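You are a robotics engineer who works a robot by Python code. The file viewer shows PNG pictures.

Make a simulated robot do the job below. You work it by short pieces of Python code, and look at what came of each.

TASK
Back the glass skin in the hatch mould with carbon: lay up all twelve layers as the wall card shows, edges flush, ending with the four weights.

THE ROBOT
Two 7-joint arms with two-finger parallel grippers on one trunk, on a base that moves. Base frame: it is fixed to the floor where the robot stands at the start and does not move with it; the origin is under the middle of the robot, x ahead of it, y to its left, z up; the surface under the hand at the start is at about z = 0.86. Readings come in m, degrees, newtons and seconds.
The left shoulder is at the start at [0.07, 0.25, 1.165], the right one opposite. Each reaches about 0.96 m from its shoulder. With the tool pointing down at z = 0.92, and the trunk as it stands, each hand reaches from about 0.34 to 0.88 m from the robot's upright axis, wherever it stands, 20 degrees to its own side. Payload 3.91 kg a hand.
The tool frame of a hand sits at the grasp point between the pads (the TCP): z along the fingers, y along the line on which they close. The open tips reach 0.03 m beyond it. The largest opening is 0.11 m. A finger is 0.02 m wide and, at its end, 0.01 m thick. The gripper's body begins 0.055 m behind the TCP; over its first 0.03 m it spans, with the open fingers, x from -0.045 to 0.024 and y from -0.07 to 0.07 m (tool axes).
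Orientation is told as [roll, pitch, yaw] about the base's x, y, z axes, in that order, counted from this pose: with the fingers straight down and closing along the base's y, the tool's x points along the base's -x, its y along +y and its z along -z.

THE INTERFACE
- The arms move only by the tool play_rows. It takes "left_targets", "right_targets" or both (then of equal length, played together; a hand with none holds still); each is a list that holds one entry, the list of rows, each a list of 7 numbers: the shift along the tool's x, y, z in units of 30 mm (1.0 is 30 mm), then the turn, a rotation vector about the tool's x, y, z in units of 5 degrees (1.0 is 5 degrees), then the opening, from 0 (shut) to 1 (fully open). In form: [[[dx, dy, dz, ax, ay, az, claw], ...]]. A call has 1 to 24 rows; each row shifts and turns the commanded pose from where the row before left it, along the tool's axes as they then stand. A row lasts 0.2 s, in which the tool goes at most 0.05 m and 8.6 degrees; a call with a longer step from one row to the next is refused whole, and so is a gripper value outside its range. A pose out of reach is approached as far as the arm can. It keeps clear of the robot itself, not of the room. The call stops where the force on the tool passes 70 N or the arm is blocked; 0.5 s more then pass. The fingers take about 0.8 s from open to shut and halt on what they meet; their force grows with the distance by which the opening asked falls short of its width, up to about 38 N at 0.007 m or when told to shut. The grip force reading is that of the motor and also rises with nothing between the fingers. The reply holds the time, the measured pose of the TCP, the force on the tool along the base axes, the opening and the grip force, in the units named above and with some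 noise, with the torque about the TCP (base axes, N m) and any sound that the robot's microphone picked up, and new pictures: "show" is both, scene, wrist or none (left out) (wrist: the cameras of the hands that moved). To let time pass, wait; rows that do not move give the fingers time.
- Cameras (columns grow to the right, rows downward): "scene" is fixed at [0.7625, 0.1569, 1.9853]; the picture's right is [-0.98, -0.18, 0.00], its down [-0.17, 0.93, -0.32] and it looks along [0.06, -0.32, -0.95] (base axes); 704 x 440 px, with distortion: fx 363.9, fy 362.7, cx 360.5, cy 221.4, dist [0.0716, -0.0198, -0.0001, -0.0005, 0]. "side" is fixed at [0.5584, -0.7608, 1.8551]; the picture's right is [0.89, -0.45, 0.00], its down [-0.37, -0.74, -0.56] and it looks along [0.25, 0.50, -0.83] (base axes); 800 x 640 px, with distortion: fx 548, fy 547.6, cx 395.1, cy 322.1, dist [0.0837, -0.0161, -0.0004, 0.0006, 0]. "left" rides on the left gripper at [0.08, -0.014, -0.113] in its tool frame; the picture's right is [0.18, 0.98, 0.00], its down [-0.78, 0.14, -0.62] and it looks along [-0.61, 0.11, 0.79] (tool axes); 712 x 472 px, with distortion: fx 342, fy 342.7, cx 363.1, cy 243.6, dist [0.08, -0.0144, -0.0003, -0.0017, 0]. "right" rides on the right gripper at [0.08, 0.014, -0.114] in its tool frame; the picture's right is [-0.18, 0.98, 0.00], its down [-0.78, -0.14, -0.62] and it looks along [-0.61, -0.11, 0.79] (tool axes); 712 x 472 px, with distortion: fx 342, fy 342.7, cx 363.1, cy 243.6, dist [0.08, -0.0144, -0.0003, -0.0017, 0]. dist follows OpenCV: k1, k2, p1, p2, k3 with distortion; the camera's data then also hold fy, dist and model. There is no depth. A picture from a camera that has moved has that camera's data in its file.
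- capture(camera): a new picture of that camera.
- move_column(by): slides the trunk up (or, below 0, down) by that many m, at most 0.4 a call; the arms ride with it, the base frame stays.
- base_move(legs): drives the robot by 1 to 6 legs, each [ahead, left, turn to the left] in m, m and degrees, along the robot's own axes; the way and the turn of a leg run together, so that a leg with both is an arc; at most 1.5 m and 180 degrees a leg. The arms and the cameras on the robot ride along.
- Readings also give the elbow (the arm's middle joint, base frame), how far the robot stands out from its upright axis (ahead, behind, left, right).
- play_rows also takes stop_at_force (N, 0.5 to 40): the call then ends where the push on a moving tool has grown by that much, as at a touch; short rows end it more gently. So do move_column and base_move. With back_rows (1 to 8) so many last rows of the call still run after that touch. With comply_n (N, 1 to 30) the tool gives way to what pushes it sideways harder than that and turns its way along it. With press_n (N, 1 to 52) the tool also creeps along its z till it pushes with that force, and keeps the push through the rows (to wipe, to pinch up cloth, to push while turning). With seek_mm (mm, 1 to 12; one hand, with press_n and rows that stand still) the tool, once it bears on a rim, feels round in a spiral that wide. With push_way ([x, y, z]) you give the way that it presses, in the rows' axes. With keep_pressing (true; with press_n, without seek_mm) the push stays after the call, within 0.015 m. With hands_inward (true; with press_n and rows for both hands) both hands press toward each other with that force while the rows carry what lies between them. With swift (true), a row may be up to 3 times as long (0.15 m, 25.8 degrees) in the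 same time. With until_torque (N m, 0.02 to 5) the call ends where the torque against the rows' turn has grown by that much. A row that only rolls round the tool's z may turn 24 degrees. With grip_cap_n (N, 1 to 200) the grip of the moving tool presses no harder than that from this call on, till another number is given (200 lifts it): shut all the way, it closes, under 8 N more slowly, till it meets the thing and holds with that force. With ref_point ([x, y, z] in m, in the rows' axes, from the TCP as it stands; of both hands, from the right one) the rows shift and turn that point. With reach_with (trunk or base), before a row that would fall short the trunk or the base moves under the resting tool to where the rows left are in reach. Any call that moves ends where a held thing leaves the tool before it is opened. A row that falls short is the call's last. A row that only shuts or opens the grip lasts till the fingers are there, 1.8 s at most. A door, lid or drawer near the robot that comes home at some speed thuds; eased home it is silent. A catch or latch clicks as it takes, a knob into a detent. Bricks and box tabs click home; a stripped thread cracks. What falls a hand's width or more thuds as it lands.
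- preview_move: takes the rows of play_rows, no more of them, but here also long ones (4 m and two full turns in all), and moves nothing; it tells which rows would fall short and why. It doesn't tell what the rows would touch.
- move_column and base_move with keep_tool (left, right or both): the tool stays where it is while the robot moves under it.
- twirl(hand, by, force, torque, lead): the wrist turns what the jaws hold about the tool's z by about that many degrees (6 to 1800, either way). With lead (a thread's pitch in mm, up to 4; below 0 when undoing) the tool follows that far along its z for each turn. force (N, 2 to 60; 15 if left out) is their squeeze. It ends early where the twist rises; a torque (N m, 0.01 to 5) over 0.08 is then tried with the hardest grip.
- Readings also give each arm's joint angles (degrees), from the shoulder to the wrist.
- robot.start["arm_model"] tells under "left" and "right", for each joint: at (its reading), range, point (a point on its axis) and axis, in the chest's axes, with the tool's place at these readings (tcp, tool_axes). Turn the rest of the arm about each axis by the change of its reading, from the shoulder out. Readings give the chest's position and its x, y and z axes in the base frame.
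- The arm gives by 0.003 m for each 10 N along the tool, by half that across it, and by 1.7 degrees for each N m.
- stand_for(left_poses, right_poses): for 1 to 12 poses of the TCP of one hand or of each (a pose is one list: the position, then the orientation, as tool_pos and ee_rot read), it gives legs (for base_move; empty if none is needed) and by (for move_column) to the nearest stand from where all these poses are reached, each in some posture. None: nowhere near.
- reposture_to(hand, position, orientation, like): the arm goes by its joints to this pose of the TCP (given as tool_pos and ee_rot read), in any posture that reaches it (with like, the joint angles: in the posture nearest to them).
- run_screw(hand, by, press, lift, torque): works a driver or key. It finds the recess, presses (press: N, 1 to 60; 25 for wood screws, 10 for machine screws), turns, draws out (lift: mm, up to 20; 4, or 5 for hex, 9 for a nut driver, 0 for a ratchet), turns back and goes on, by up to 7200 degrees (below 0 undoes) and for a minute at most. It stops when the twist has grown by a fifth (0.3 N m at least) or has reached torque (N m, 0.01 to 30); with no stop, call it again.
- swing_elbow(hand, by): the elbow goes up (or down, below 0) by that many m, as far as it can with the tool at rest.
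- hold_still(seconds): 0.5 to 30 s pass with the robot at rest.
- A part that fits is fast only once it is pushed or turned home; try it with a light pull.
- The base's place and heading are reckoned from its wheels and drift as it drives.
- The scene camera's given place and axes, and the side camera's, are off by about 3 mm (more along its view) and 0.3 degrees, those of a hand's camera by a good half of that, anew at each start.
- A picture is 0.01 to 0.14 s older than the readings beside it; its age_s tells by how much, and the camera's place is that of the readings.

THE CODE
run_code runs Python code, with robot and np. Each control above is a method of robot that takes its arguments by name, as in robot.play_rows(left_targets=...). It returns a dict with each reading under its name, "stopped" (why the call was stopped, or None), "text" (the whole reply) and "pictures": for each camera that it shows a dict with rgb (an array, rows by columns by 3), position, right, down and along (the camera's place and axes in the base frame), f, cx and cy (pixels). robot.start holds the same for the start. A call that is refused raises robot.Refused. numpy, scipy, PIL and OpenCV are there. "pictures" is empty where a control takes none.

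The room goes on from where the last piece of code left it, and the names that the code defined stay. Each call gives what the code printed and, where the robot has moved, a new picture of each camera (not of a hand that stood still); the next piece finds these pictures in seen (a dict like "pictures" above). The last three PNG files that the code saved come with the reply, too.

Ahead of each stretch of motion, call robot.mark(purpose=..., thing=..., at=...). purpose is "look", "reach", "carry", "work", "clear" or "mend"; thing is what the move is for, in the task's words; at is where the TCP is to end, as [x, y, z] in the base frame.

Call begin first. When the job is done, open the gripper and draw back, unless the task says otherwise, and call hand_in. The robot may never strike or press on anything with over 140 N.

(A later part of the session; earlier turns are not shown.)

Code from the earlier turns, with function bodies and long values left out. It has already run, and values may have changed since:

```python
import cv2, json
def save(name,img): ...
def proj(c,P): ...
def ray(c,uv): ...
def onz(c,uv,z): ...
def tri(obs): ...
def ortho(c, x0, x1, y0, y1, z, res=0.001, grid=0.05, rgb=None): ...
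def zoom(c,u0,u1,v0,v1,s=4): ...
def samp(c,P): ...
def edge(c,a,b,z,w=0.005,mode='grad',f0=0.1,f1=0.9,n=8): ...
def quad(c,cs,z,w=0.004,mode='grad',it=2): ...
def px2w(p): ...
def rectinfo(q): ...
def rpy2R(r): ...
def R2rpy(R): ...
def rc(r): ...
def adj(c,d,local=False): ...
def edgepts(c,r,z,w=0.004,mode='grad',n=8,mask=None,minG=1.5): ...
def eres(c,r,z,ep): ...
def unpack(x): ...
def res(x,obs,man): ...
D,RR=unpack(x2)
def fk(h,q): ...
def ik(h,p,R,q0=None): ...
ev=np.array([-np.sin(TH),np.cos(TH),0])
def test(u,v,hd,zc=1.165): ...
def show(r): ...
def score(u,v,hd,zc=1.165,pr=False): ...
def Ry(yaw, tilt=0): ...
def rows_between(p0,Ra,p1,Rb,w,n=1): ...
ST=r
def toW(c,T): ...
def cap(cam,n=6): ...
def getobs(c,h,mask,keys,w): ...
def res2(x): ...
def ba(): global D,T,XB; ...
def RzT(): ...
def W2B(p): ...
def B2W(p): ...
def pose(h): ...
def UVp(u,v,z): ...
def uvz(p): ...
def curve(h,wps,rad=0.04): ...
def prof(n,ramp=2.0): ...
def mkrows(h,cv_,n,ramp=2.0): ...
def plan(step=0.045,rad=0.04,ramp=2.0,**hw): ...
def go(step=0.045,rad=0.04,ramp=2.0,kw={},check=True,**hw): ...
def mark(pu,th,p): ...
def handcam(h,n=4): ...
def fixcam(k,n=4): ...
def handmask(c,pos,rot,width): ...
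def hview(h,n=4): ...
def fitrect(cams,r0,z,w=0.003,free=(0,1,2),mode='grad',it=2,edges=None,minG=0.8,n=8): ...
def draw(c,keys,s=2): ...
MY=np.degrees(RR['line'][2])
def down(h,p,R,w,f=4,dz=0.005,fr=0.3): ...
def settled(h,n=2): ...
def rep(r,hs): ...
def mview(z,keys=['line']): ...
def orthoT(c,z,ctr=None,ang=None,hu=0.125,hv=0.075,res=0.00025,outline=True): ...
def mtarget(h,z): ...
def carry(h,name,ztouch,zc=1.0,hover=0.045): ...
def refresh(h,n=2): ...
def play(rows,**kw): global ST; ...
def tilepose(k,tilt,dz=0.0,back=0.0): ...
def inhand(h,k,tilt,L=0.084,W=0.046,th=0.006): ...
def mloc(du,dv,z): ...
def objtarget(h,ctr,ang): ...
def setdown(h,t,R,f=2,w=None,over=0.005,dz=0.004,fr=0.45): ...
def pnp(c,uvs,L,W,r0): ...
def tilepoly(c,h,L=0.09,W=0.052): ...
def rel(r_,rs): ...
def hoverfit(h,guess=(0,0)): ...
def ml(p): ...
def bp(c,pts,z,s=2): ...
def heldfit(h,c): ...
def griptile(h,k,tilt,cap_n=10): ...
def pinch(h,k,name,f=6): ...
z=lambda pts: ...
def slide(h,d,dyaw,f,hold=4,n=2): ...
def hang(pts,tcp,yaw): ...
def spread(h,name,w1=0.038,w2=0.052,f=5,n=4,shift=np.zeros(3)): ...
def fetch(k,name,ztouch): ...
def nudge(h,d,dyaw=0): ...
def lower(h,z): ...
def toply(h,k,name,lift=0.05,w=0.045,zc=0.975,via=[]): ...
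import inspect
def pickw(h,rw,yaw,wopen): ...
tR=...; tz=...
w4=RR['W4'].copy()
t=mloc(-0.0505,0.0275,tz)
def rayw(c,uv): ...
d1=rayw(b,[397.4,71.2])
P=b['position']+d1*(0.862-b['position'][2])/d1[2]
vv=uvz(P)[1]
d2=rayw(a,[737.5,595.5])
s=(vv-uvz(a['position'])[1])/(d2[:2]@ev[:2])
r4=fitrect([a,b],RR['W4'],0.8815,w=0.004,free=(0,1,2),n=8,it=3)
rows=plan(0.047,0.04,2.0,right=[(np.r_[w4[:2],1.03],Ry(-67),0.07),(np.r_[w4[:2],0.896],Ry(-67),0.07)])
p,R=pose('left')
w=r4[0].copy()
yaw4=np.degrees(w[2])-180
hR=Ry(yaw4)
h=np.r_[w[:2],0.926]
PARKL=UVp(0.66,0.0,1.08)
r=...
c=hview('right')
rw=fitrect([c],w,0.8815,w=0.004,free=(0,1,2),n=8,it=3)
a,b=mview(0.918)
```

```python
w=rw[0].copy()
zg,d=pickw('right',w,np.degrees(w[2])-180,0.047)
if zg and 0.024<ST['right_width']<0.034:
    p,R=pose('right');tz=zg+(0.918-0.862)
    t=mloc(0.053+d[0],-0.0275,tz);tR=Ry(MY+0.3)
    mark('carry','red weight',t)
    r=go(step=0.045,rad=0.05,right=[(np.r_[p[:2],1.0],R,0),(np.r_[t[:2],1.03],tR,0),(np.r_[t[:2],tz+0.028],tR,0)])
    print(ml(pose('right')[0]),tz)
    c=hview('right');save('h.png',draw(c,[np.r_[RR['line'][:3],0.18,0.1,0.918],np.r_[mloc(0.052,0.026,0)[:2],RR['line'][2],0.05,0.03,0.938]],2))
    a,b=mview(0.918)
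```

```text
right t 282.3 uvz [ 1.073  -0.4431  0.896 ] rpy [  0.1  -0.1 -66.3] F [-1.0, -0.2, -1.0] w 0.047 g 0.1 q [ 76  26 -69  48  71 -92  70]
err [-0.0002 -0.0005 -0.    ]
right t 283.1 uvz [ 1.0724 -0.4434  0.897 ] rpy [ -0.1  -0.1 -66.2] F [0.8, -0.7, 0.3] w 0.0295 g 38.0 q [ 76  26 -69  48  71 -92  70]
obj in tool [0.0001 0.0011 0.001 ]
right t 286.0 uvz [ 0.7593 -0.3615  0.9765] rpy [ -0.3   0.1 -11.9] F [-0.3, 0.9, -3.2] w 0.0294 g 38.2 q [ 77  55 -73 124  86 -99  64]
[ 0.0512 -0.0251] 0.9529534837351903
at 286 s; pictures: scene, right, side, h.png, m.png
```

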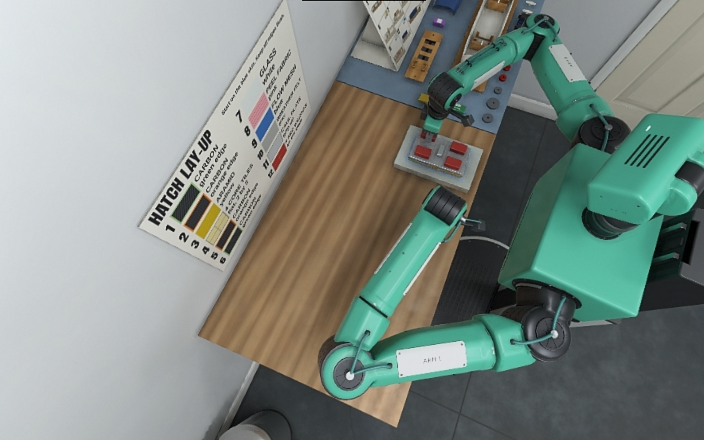

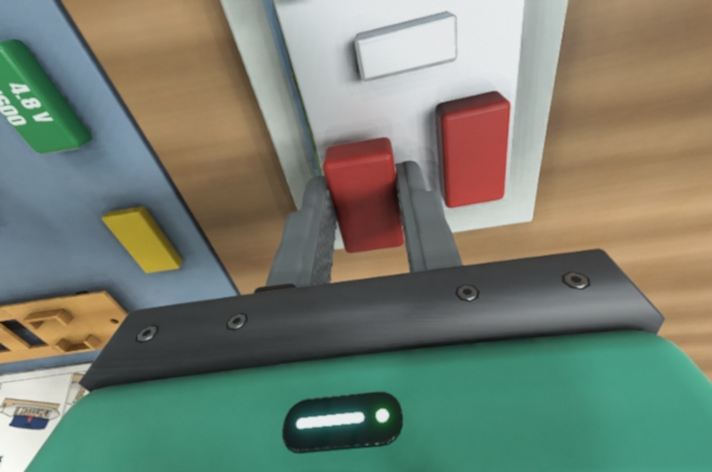

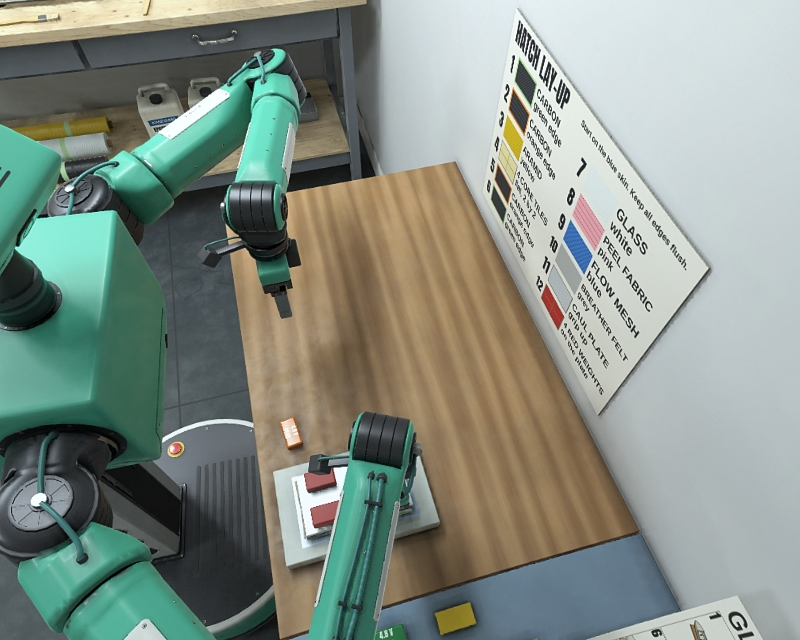

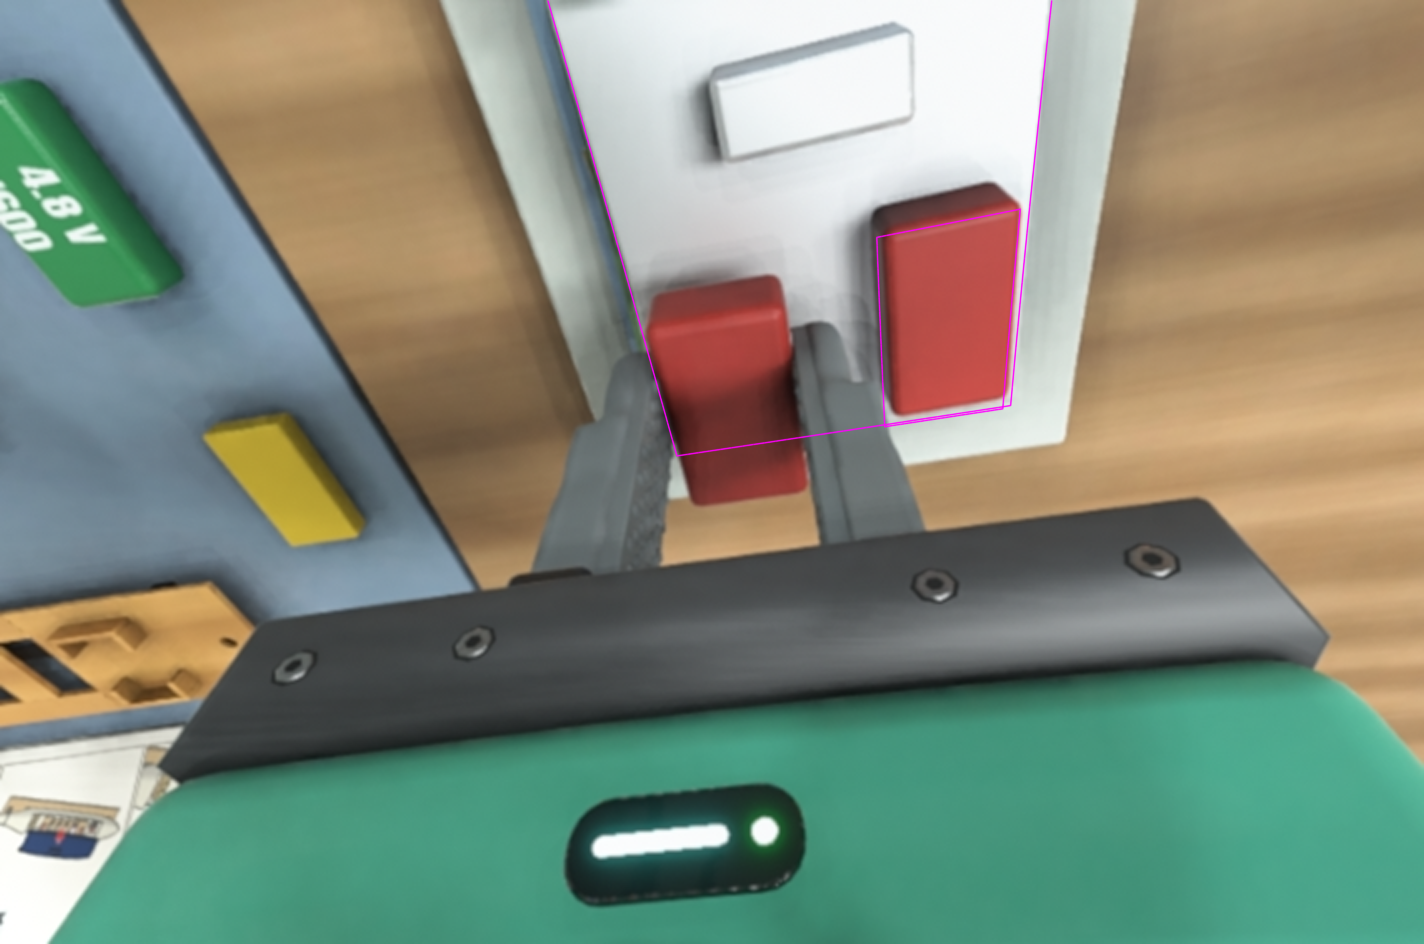

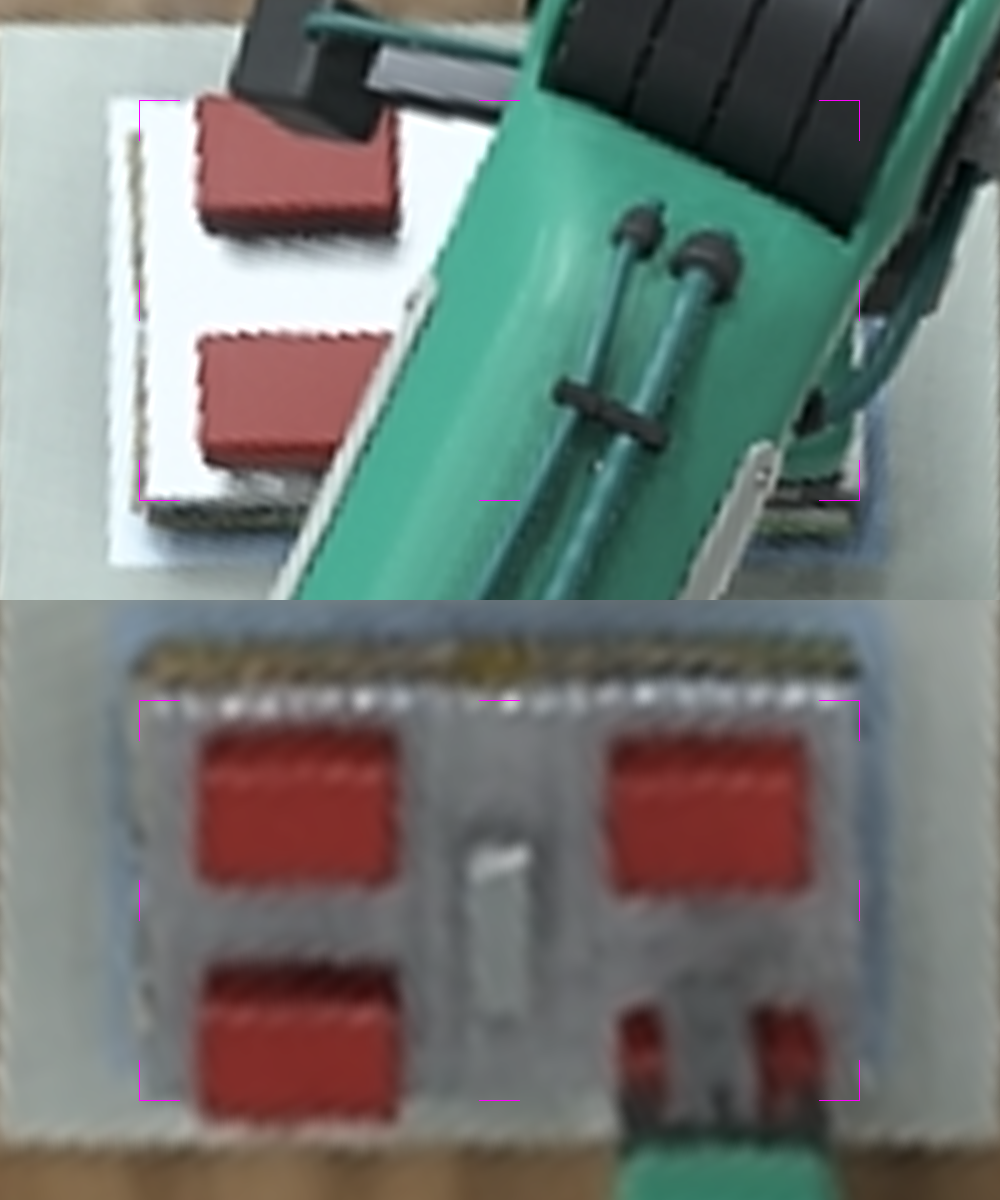

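```python
t=mloc(0.0505,-0.0268,tz)
r=setdown('right',t,tR,f=2.5,over=0.006)
print(r['stopped'],ml(pose('right')[0]))
p,R=pose('right')
if r['stopped'] and abs(p[2]-tz)<0.005:
    end=UVp(0.62,-0.58,1.08)
    mark('clear','red weight',end)
    r=play({'right':[[0,0,0,0,0,0,0.040/0.11]]})
    print(ml(pose('right')[0]))
    c=hview('right');save('h.png',draw(c,[np.r_[RR['line'][:3],0.18,0.1,0.918]],2))
    r=go(step=0.045,rad=0.03,right=[(np.r_[p[:2],1.05],R,0.040),(end,R,0.08)])
a,b=mview(0.918)
```

```text
STOPPED stopped in row 7 (right hand): the force on the tool changed by as much as was asked; the 
right t 288.1 uvz [ 0.7609 -0.3616  0.9538] rpy [  0.   -0.4 -11.4] F [-0.5, 0.8, -0.5] w 0.0294 g 38.0 q [ 74  55 -74 124  84 -97  63]
err [0.0023 0.0016 0.0008]
stopped in row 7 (right hand): the force on the tool changed by as much as was asked; the commanded pose now lies on the row's line, as far along as the tool got [ 0.0528 -0.0252]
right t 288.7 uvz [ 0.761  -0.3617  0.9534] rpy [  0.1  -0.4 -11.3] F [-0.1, -0.9, 0.1] w 0.0403 g 0.2 q [ 74  55 -74 124  83 -97  62]
[ 0.0528 -0.0253]
right t 292.2 uvz [ 0.6175 -0.5793  1.0777] rpy [  0.4  -0.3 -11.2] F [0.2, -0.2, 0.1] w 0.0806 g 0.1 q [  82   98  -63  130  104 -103   30]
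at 292 s; pictures: scene, right, side, h.png, m.png
```

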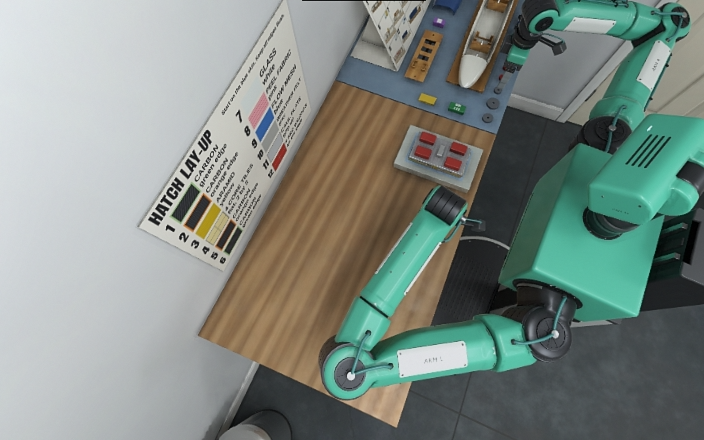

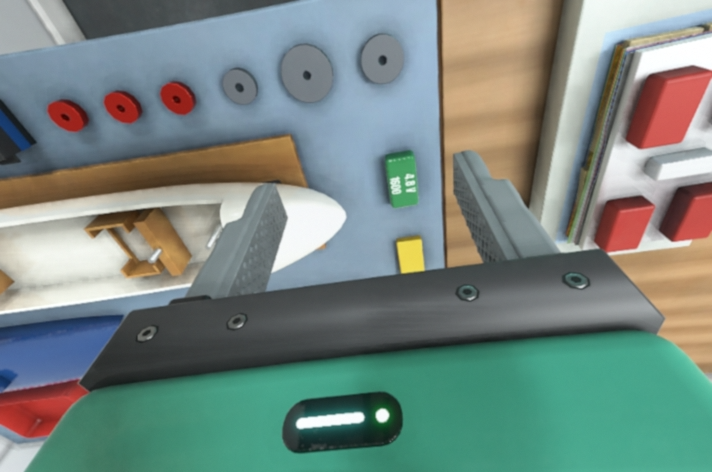

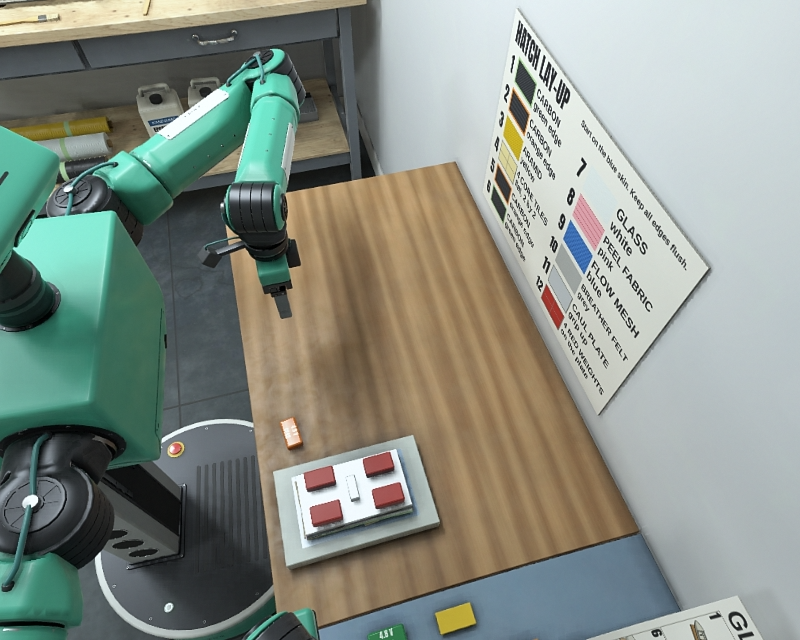

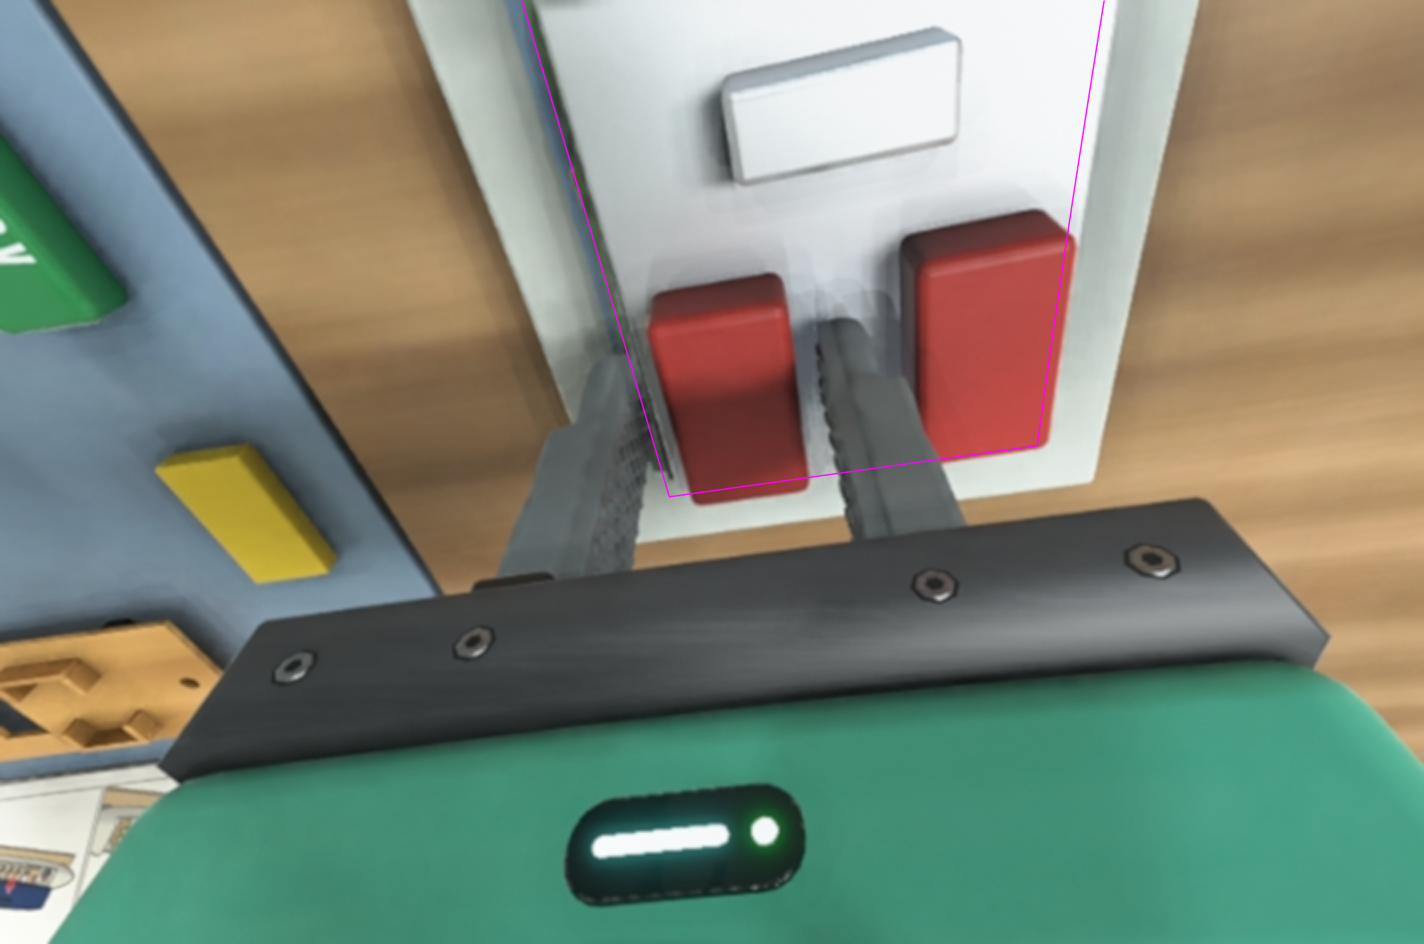

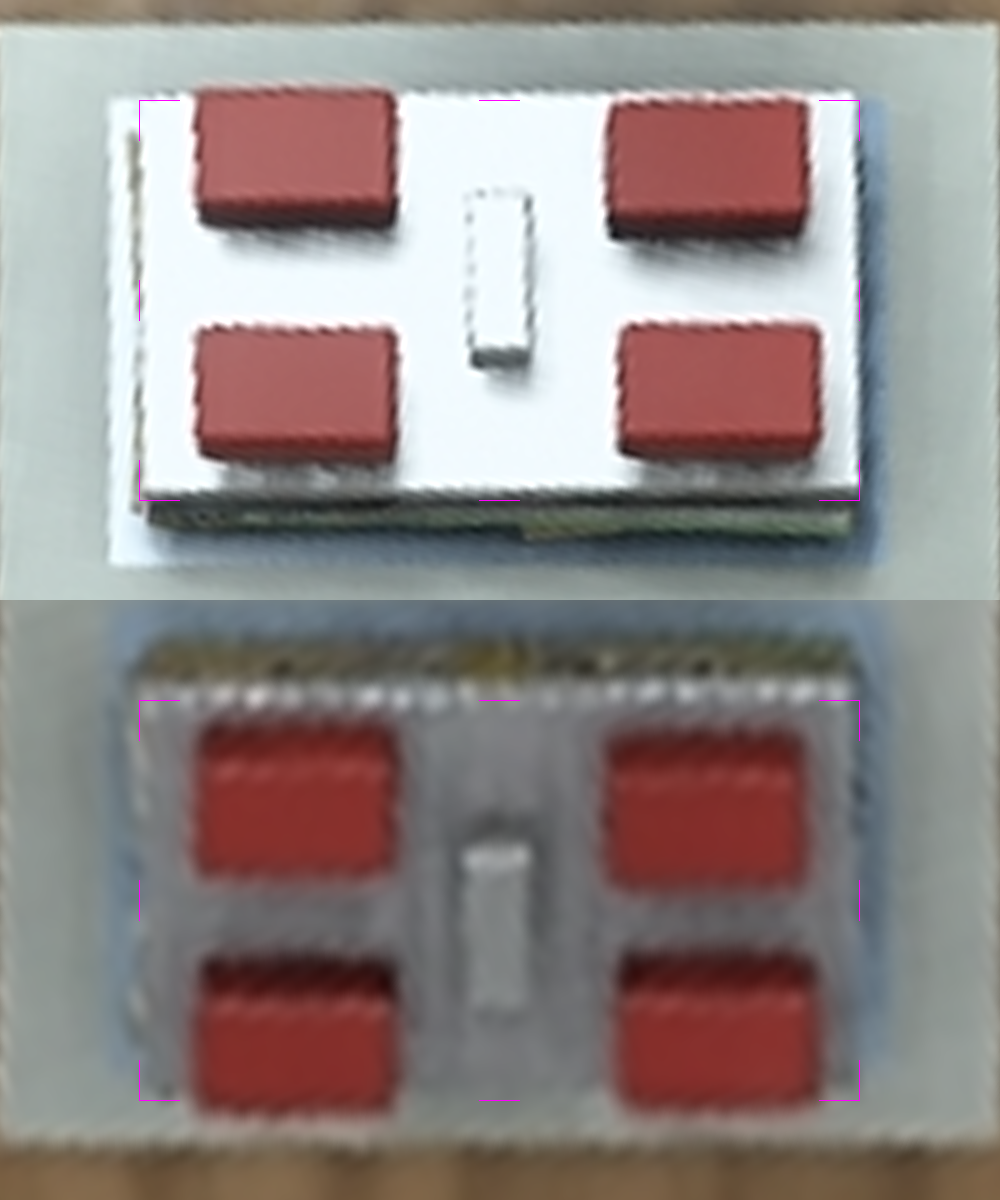

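```python
a0,b0=a,b
r=robot.hold_still(seconds=3)
a,b=mview(0.918)
d=np.abs(a['rgb'].astype(float)-a0['rgb'].astype(float))[430:570,270:445].mean(2);print('change',d.mean(),np.percentile(d,99.5))
pf=fitrect([a],np.r_[RR['line'][:3],0.18,0.1,0.918],0.918,w=0.003,free=(0,1,2),n=12,it=2);print(show(pf[0]),pf[1:],ml(np.r_[pf[0][:2],0]),np.degrees(pf[0][2])-MY)
cr=cap('right',6);cl=cap('left',6)
save('zr.png',cv2.resize(cr['rgb'][0:280,520:712],None,fx=4,fy=4,interpolation=cv2.INTER_CUBIC))
s0=robot.start['pictures']['scene']['rgb']
save('cmp.png',cv2.resize(np.hstack([s0[0:230,320:560],b['rgb'][0:230,320:560]]),None,fx=3,fy=3,interpolation=cv2.INTER_CUBIC))
```

```text
change 0.42653061224489797 1.3333333333333333
c=(0.6208,-0.4769) ang=-12.4 L=0.1800 W=0.1000 z=0.9180 (np.float64(0.67), [[12, 12, 12, 12]]) [-0.0004  0.0018] -0.5981526939364183
at 295 s; pictures: scene, side, m.png, zr.png, cmp.png
```

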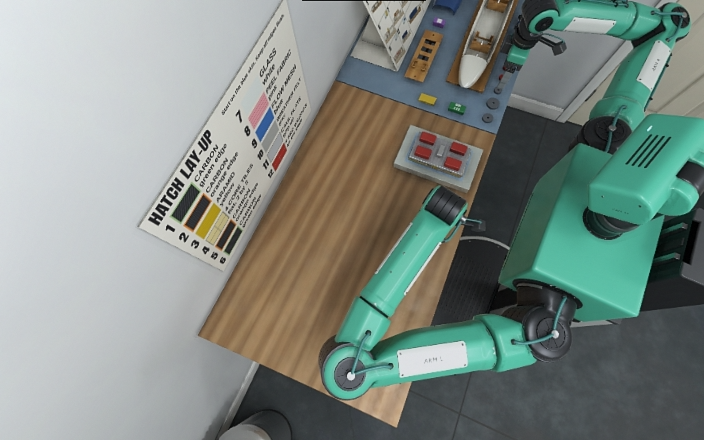

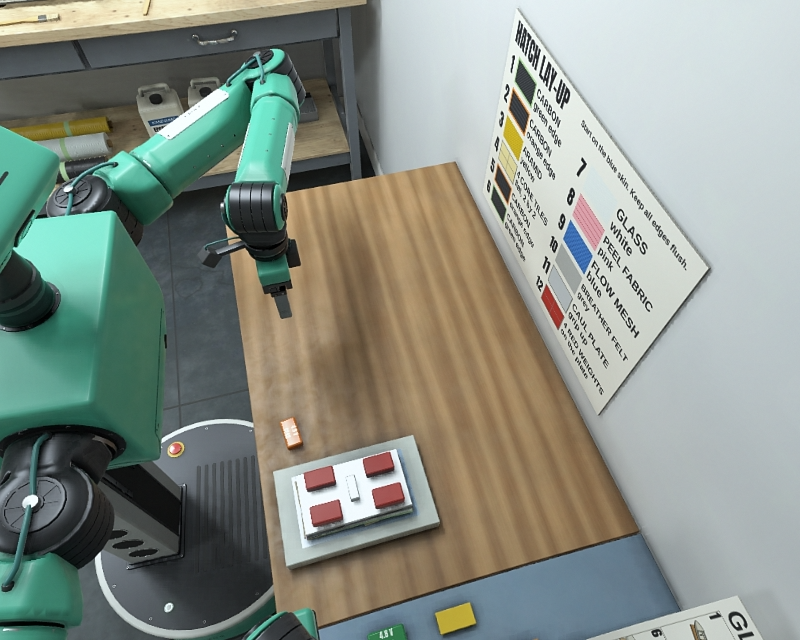

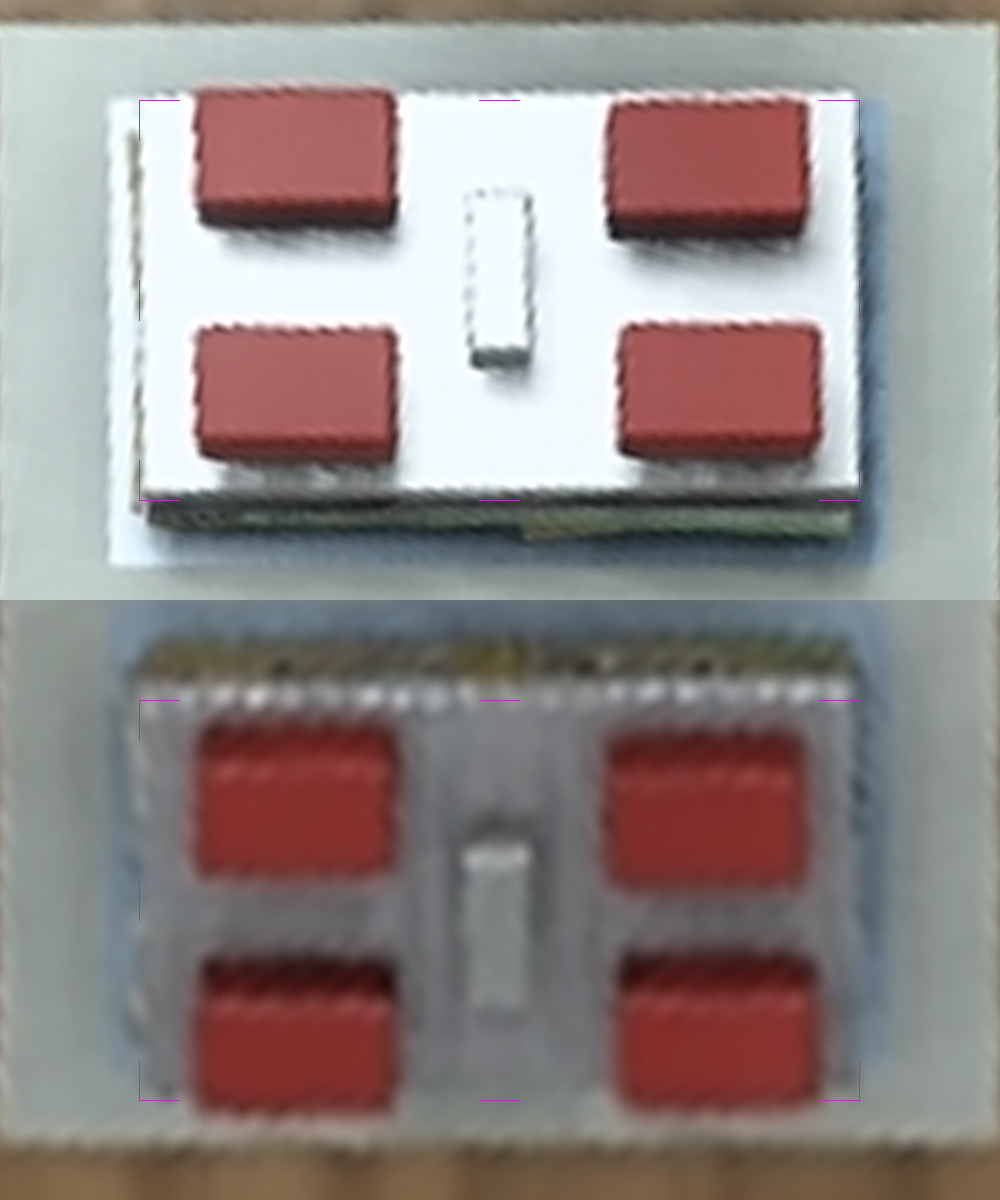

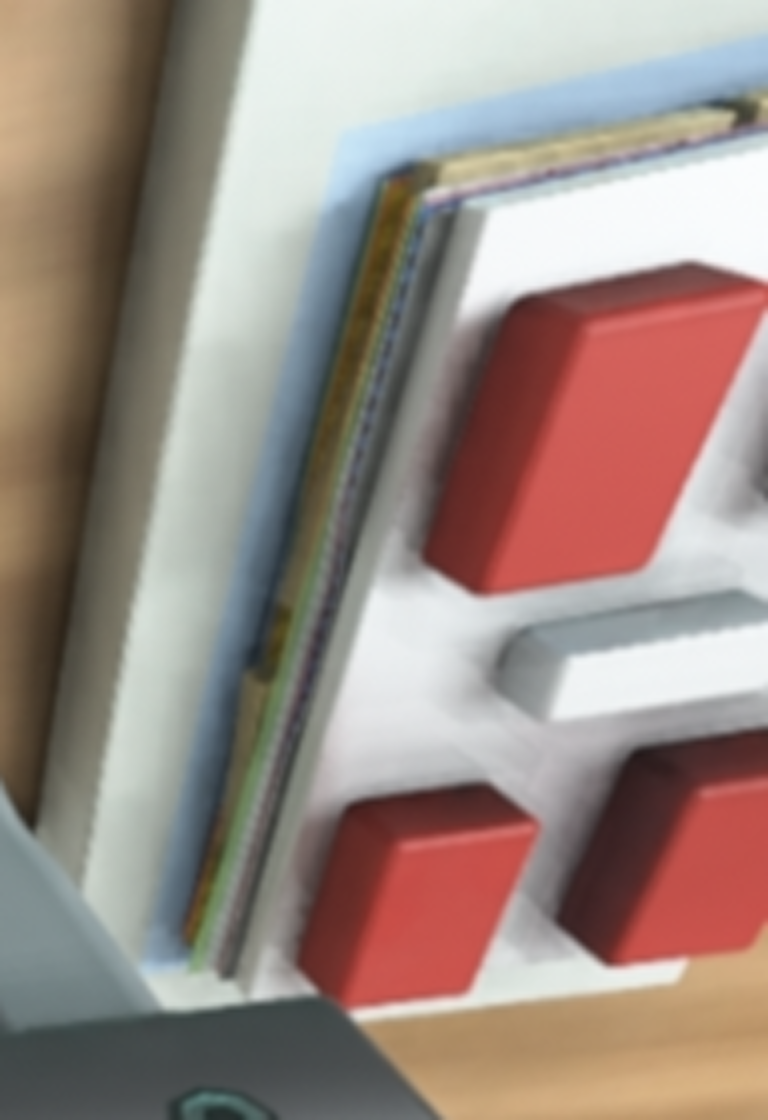

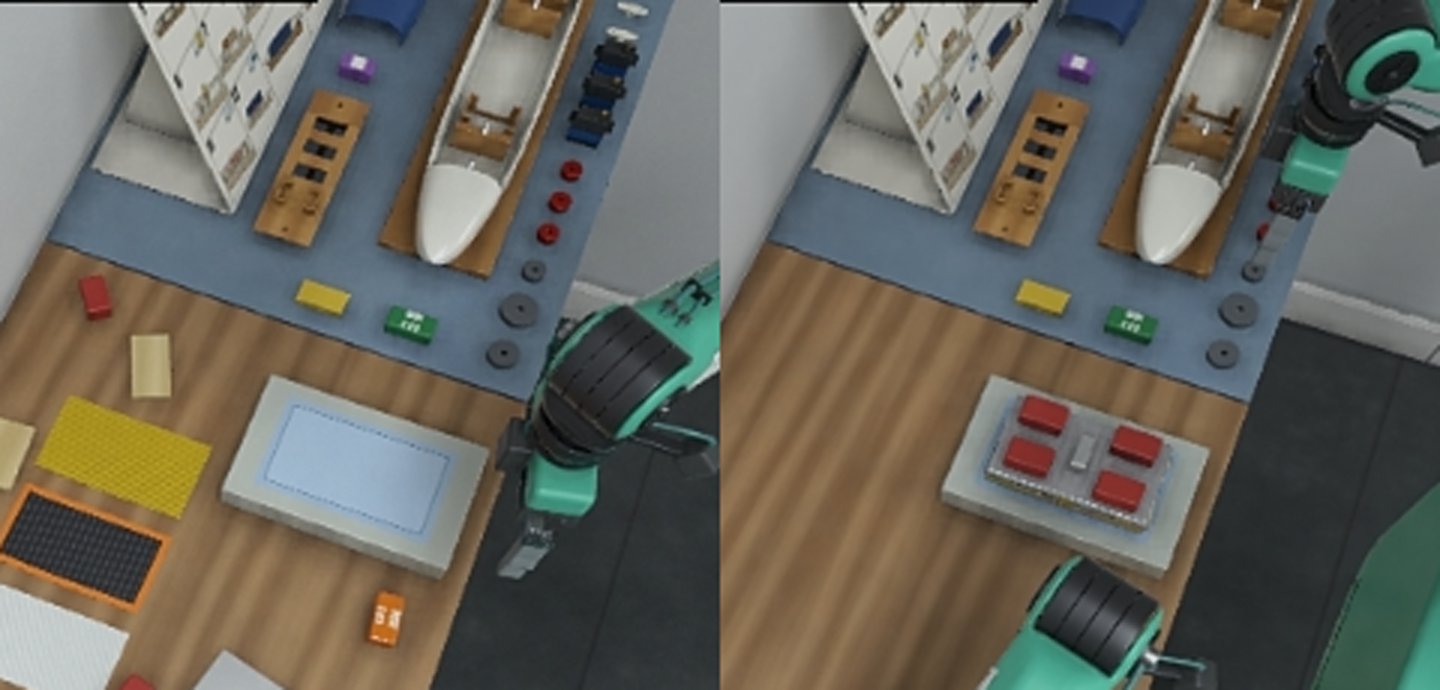

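Request:
hand_in()

```text
Handed in.
```

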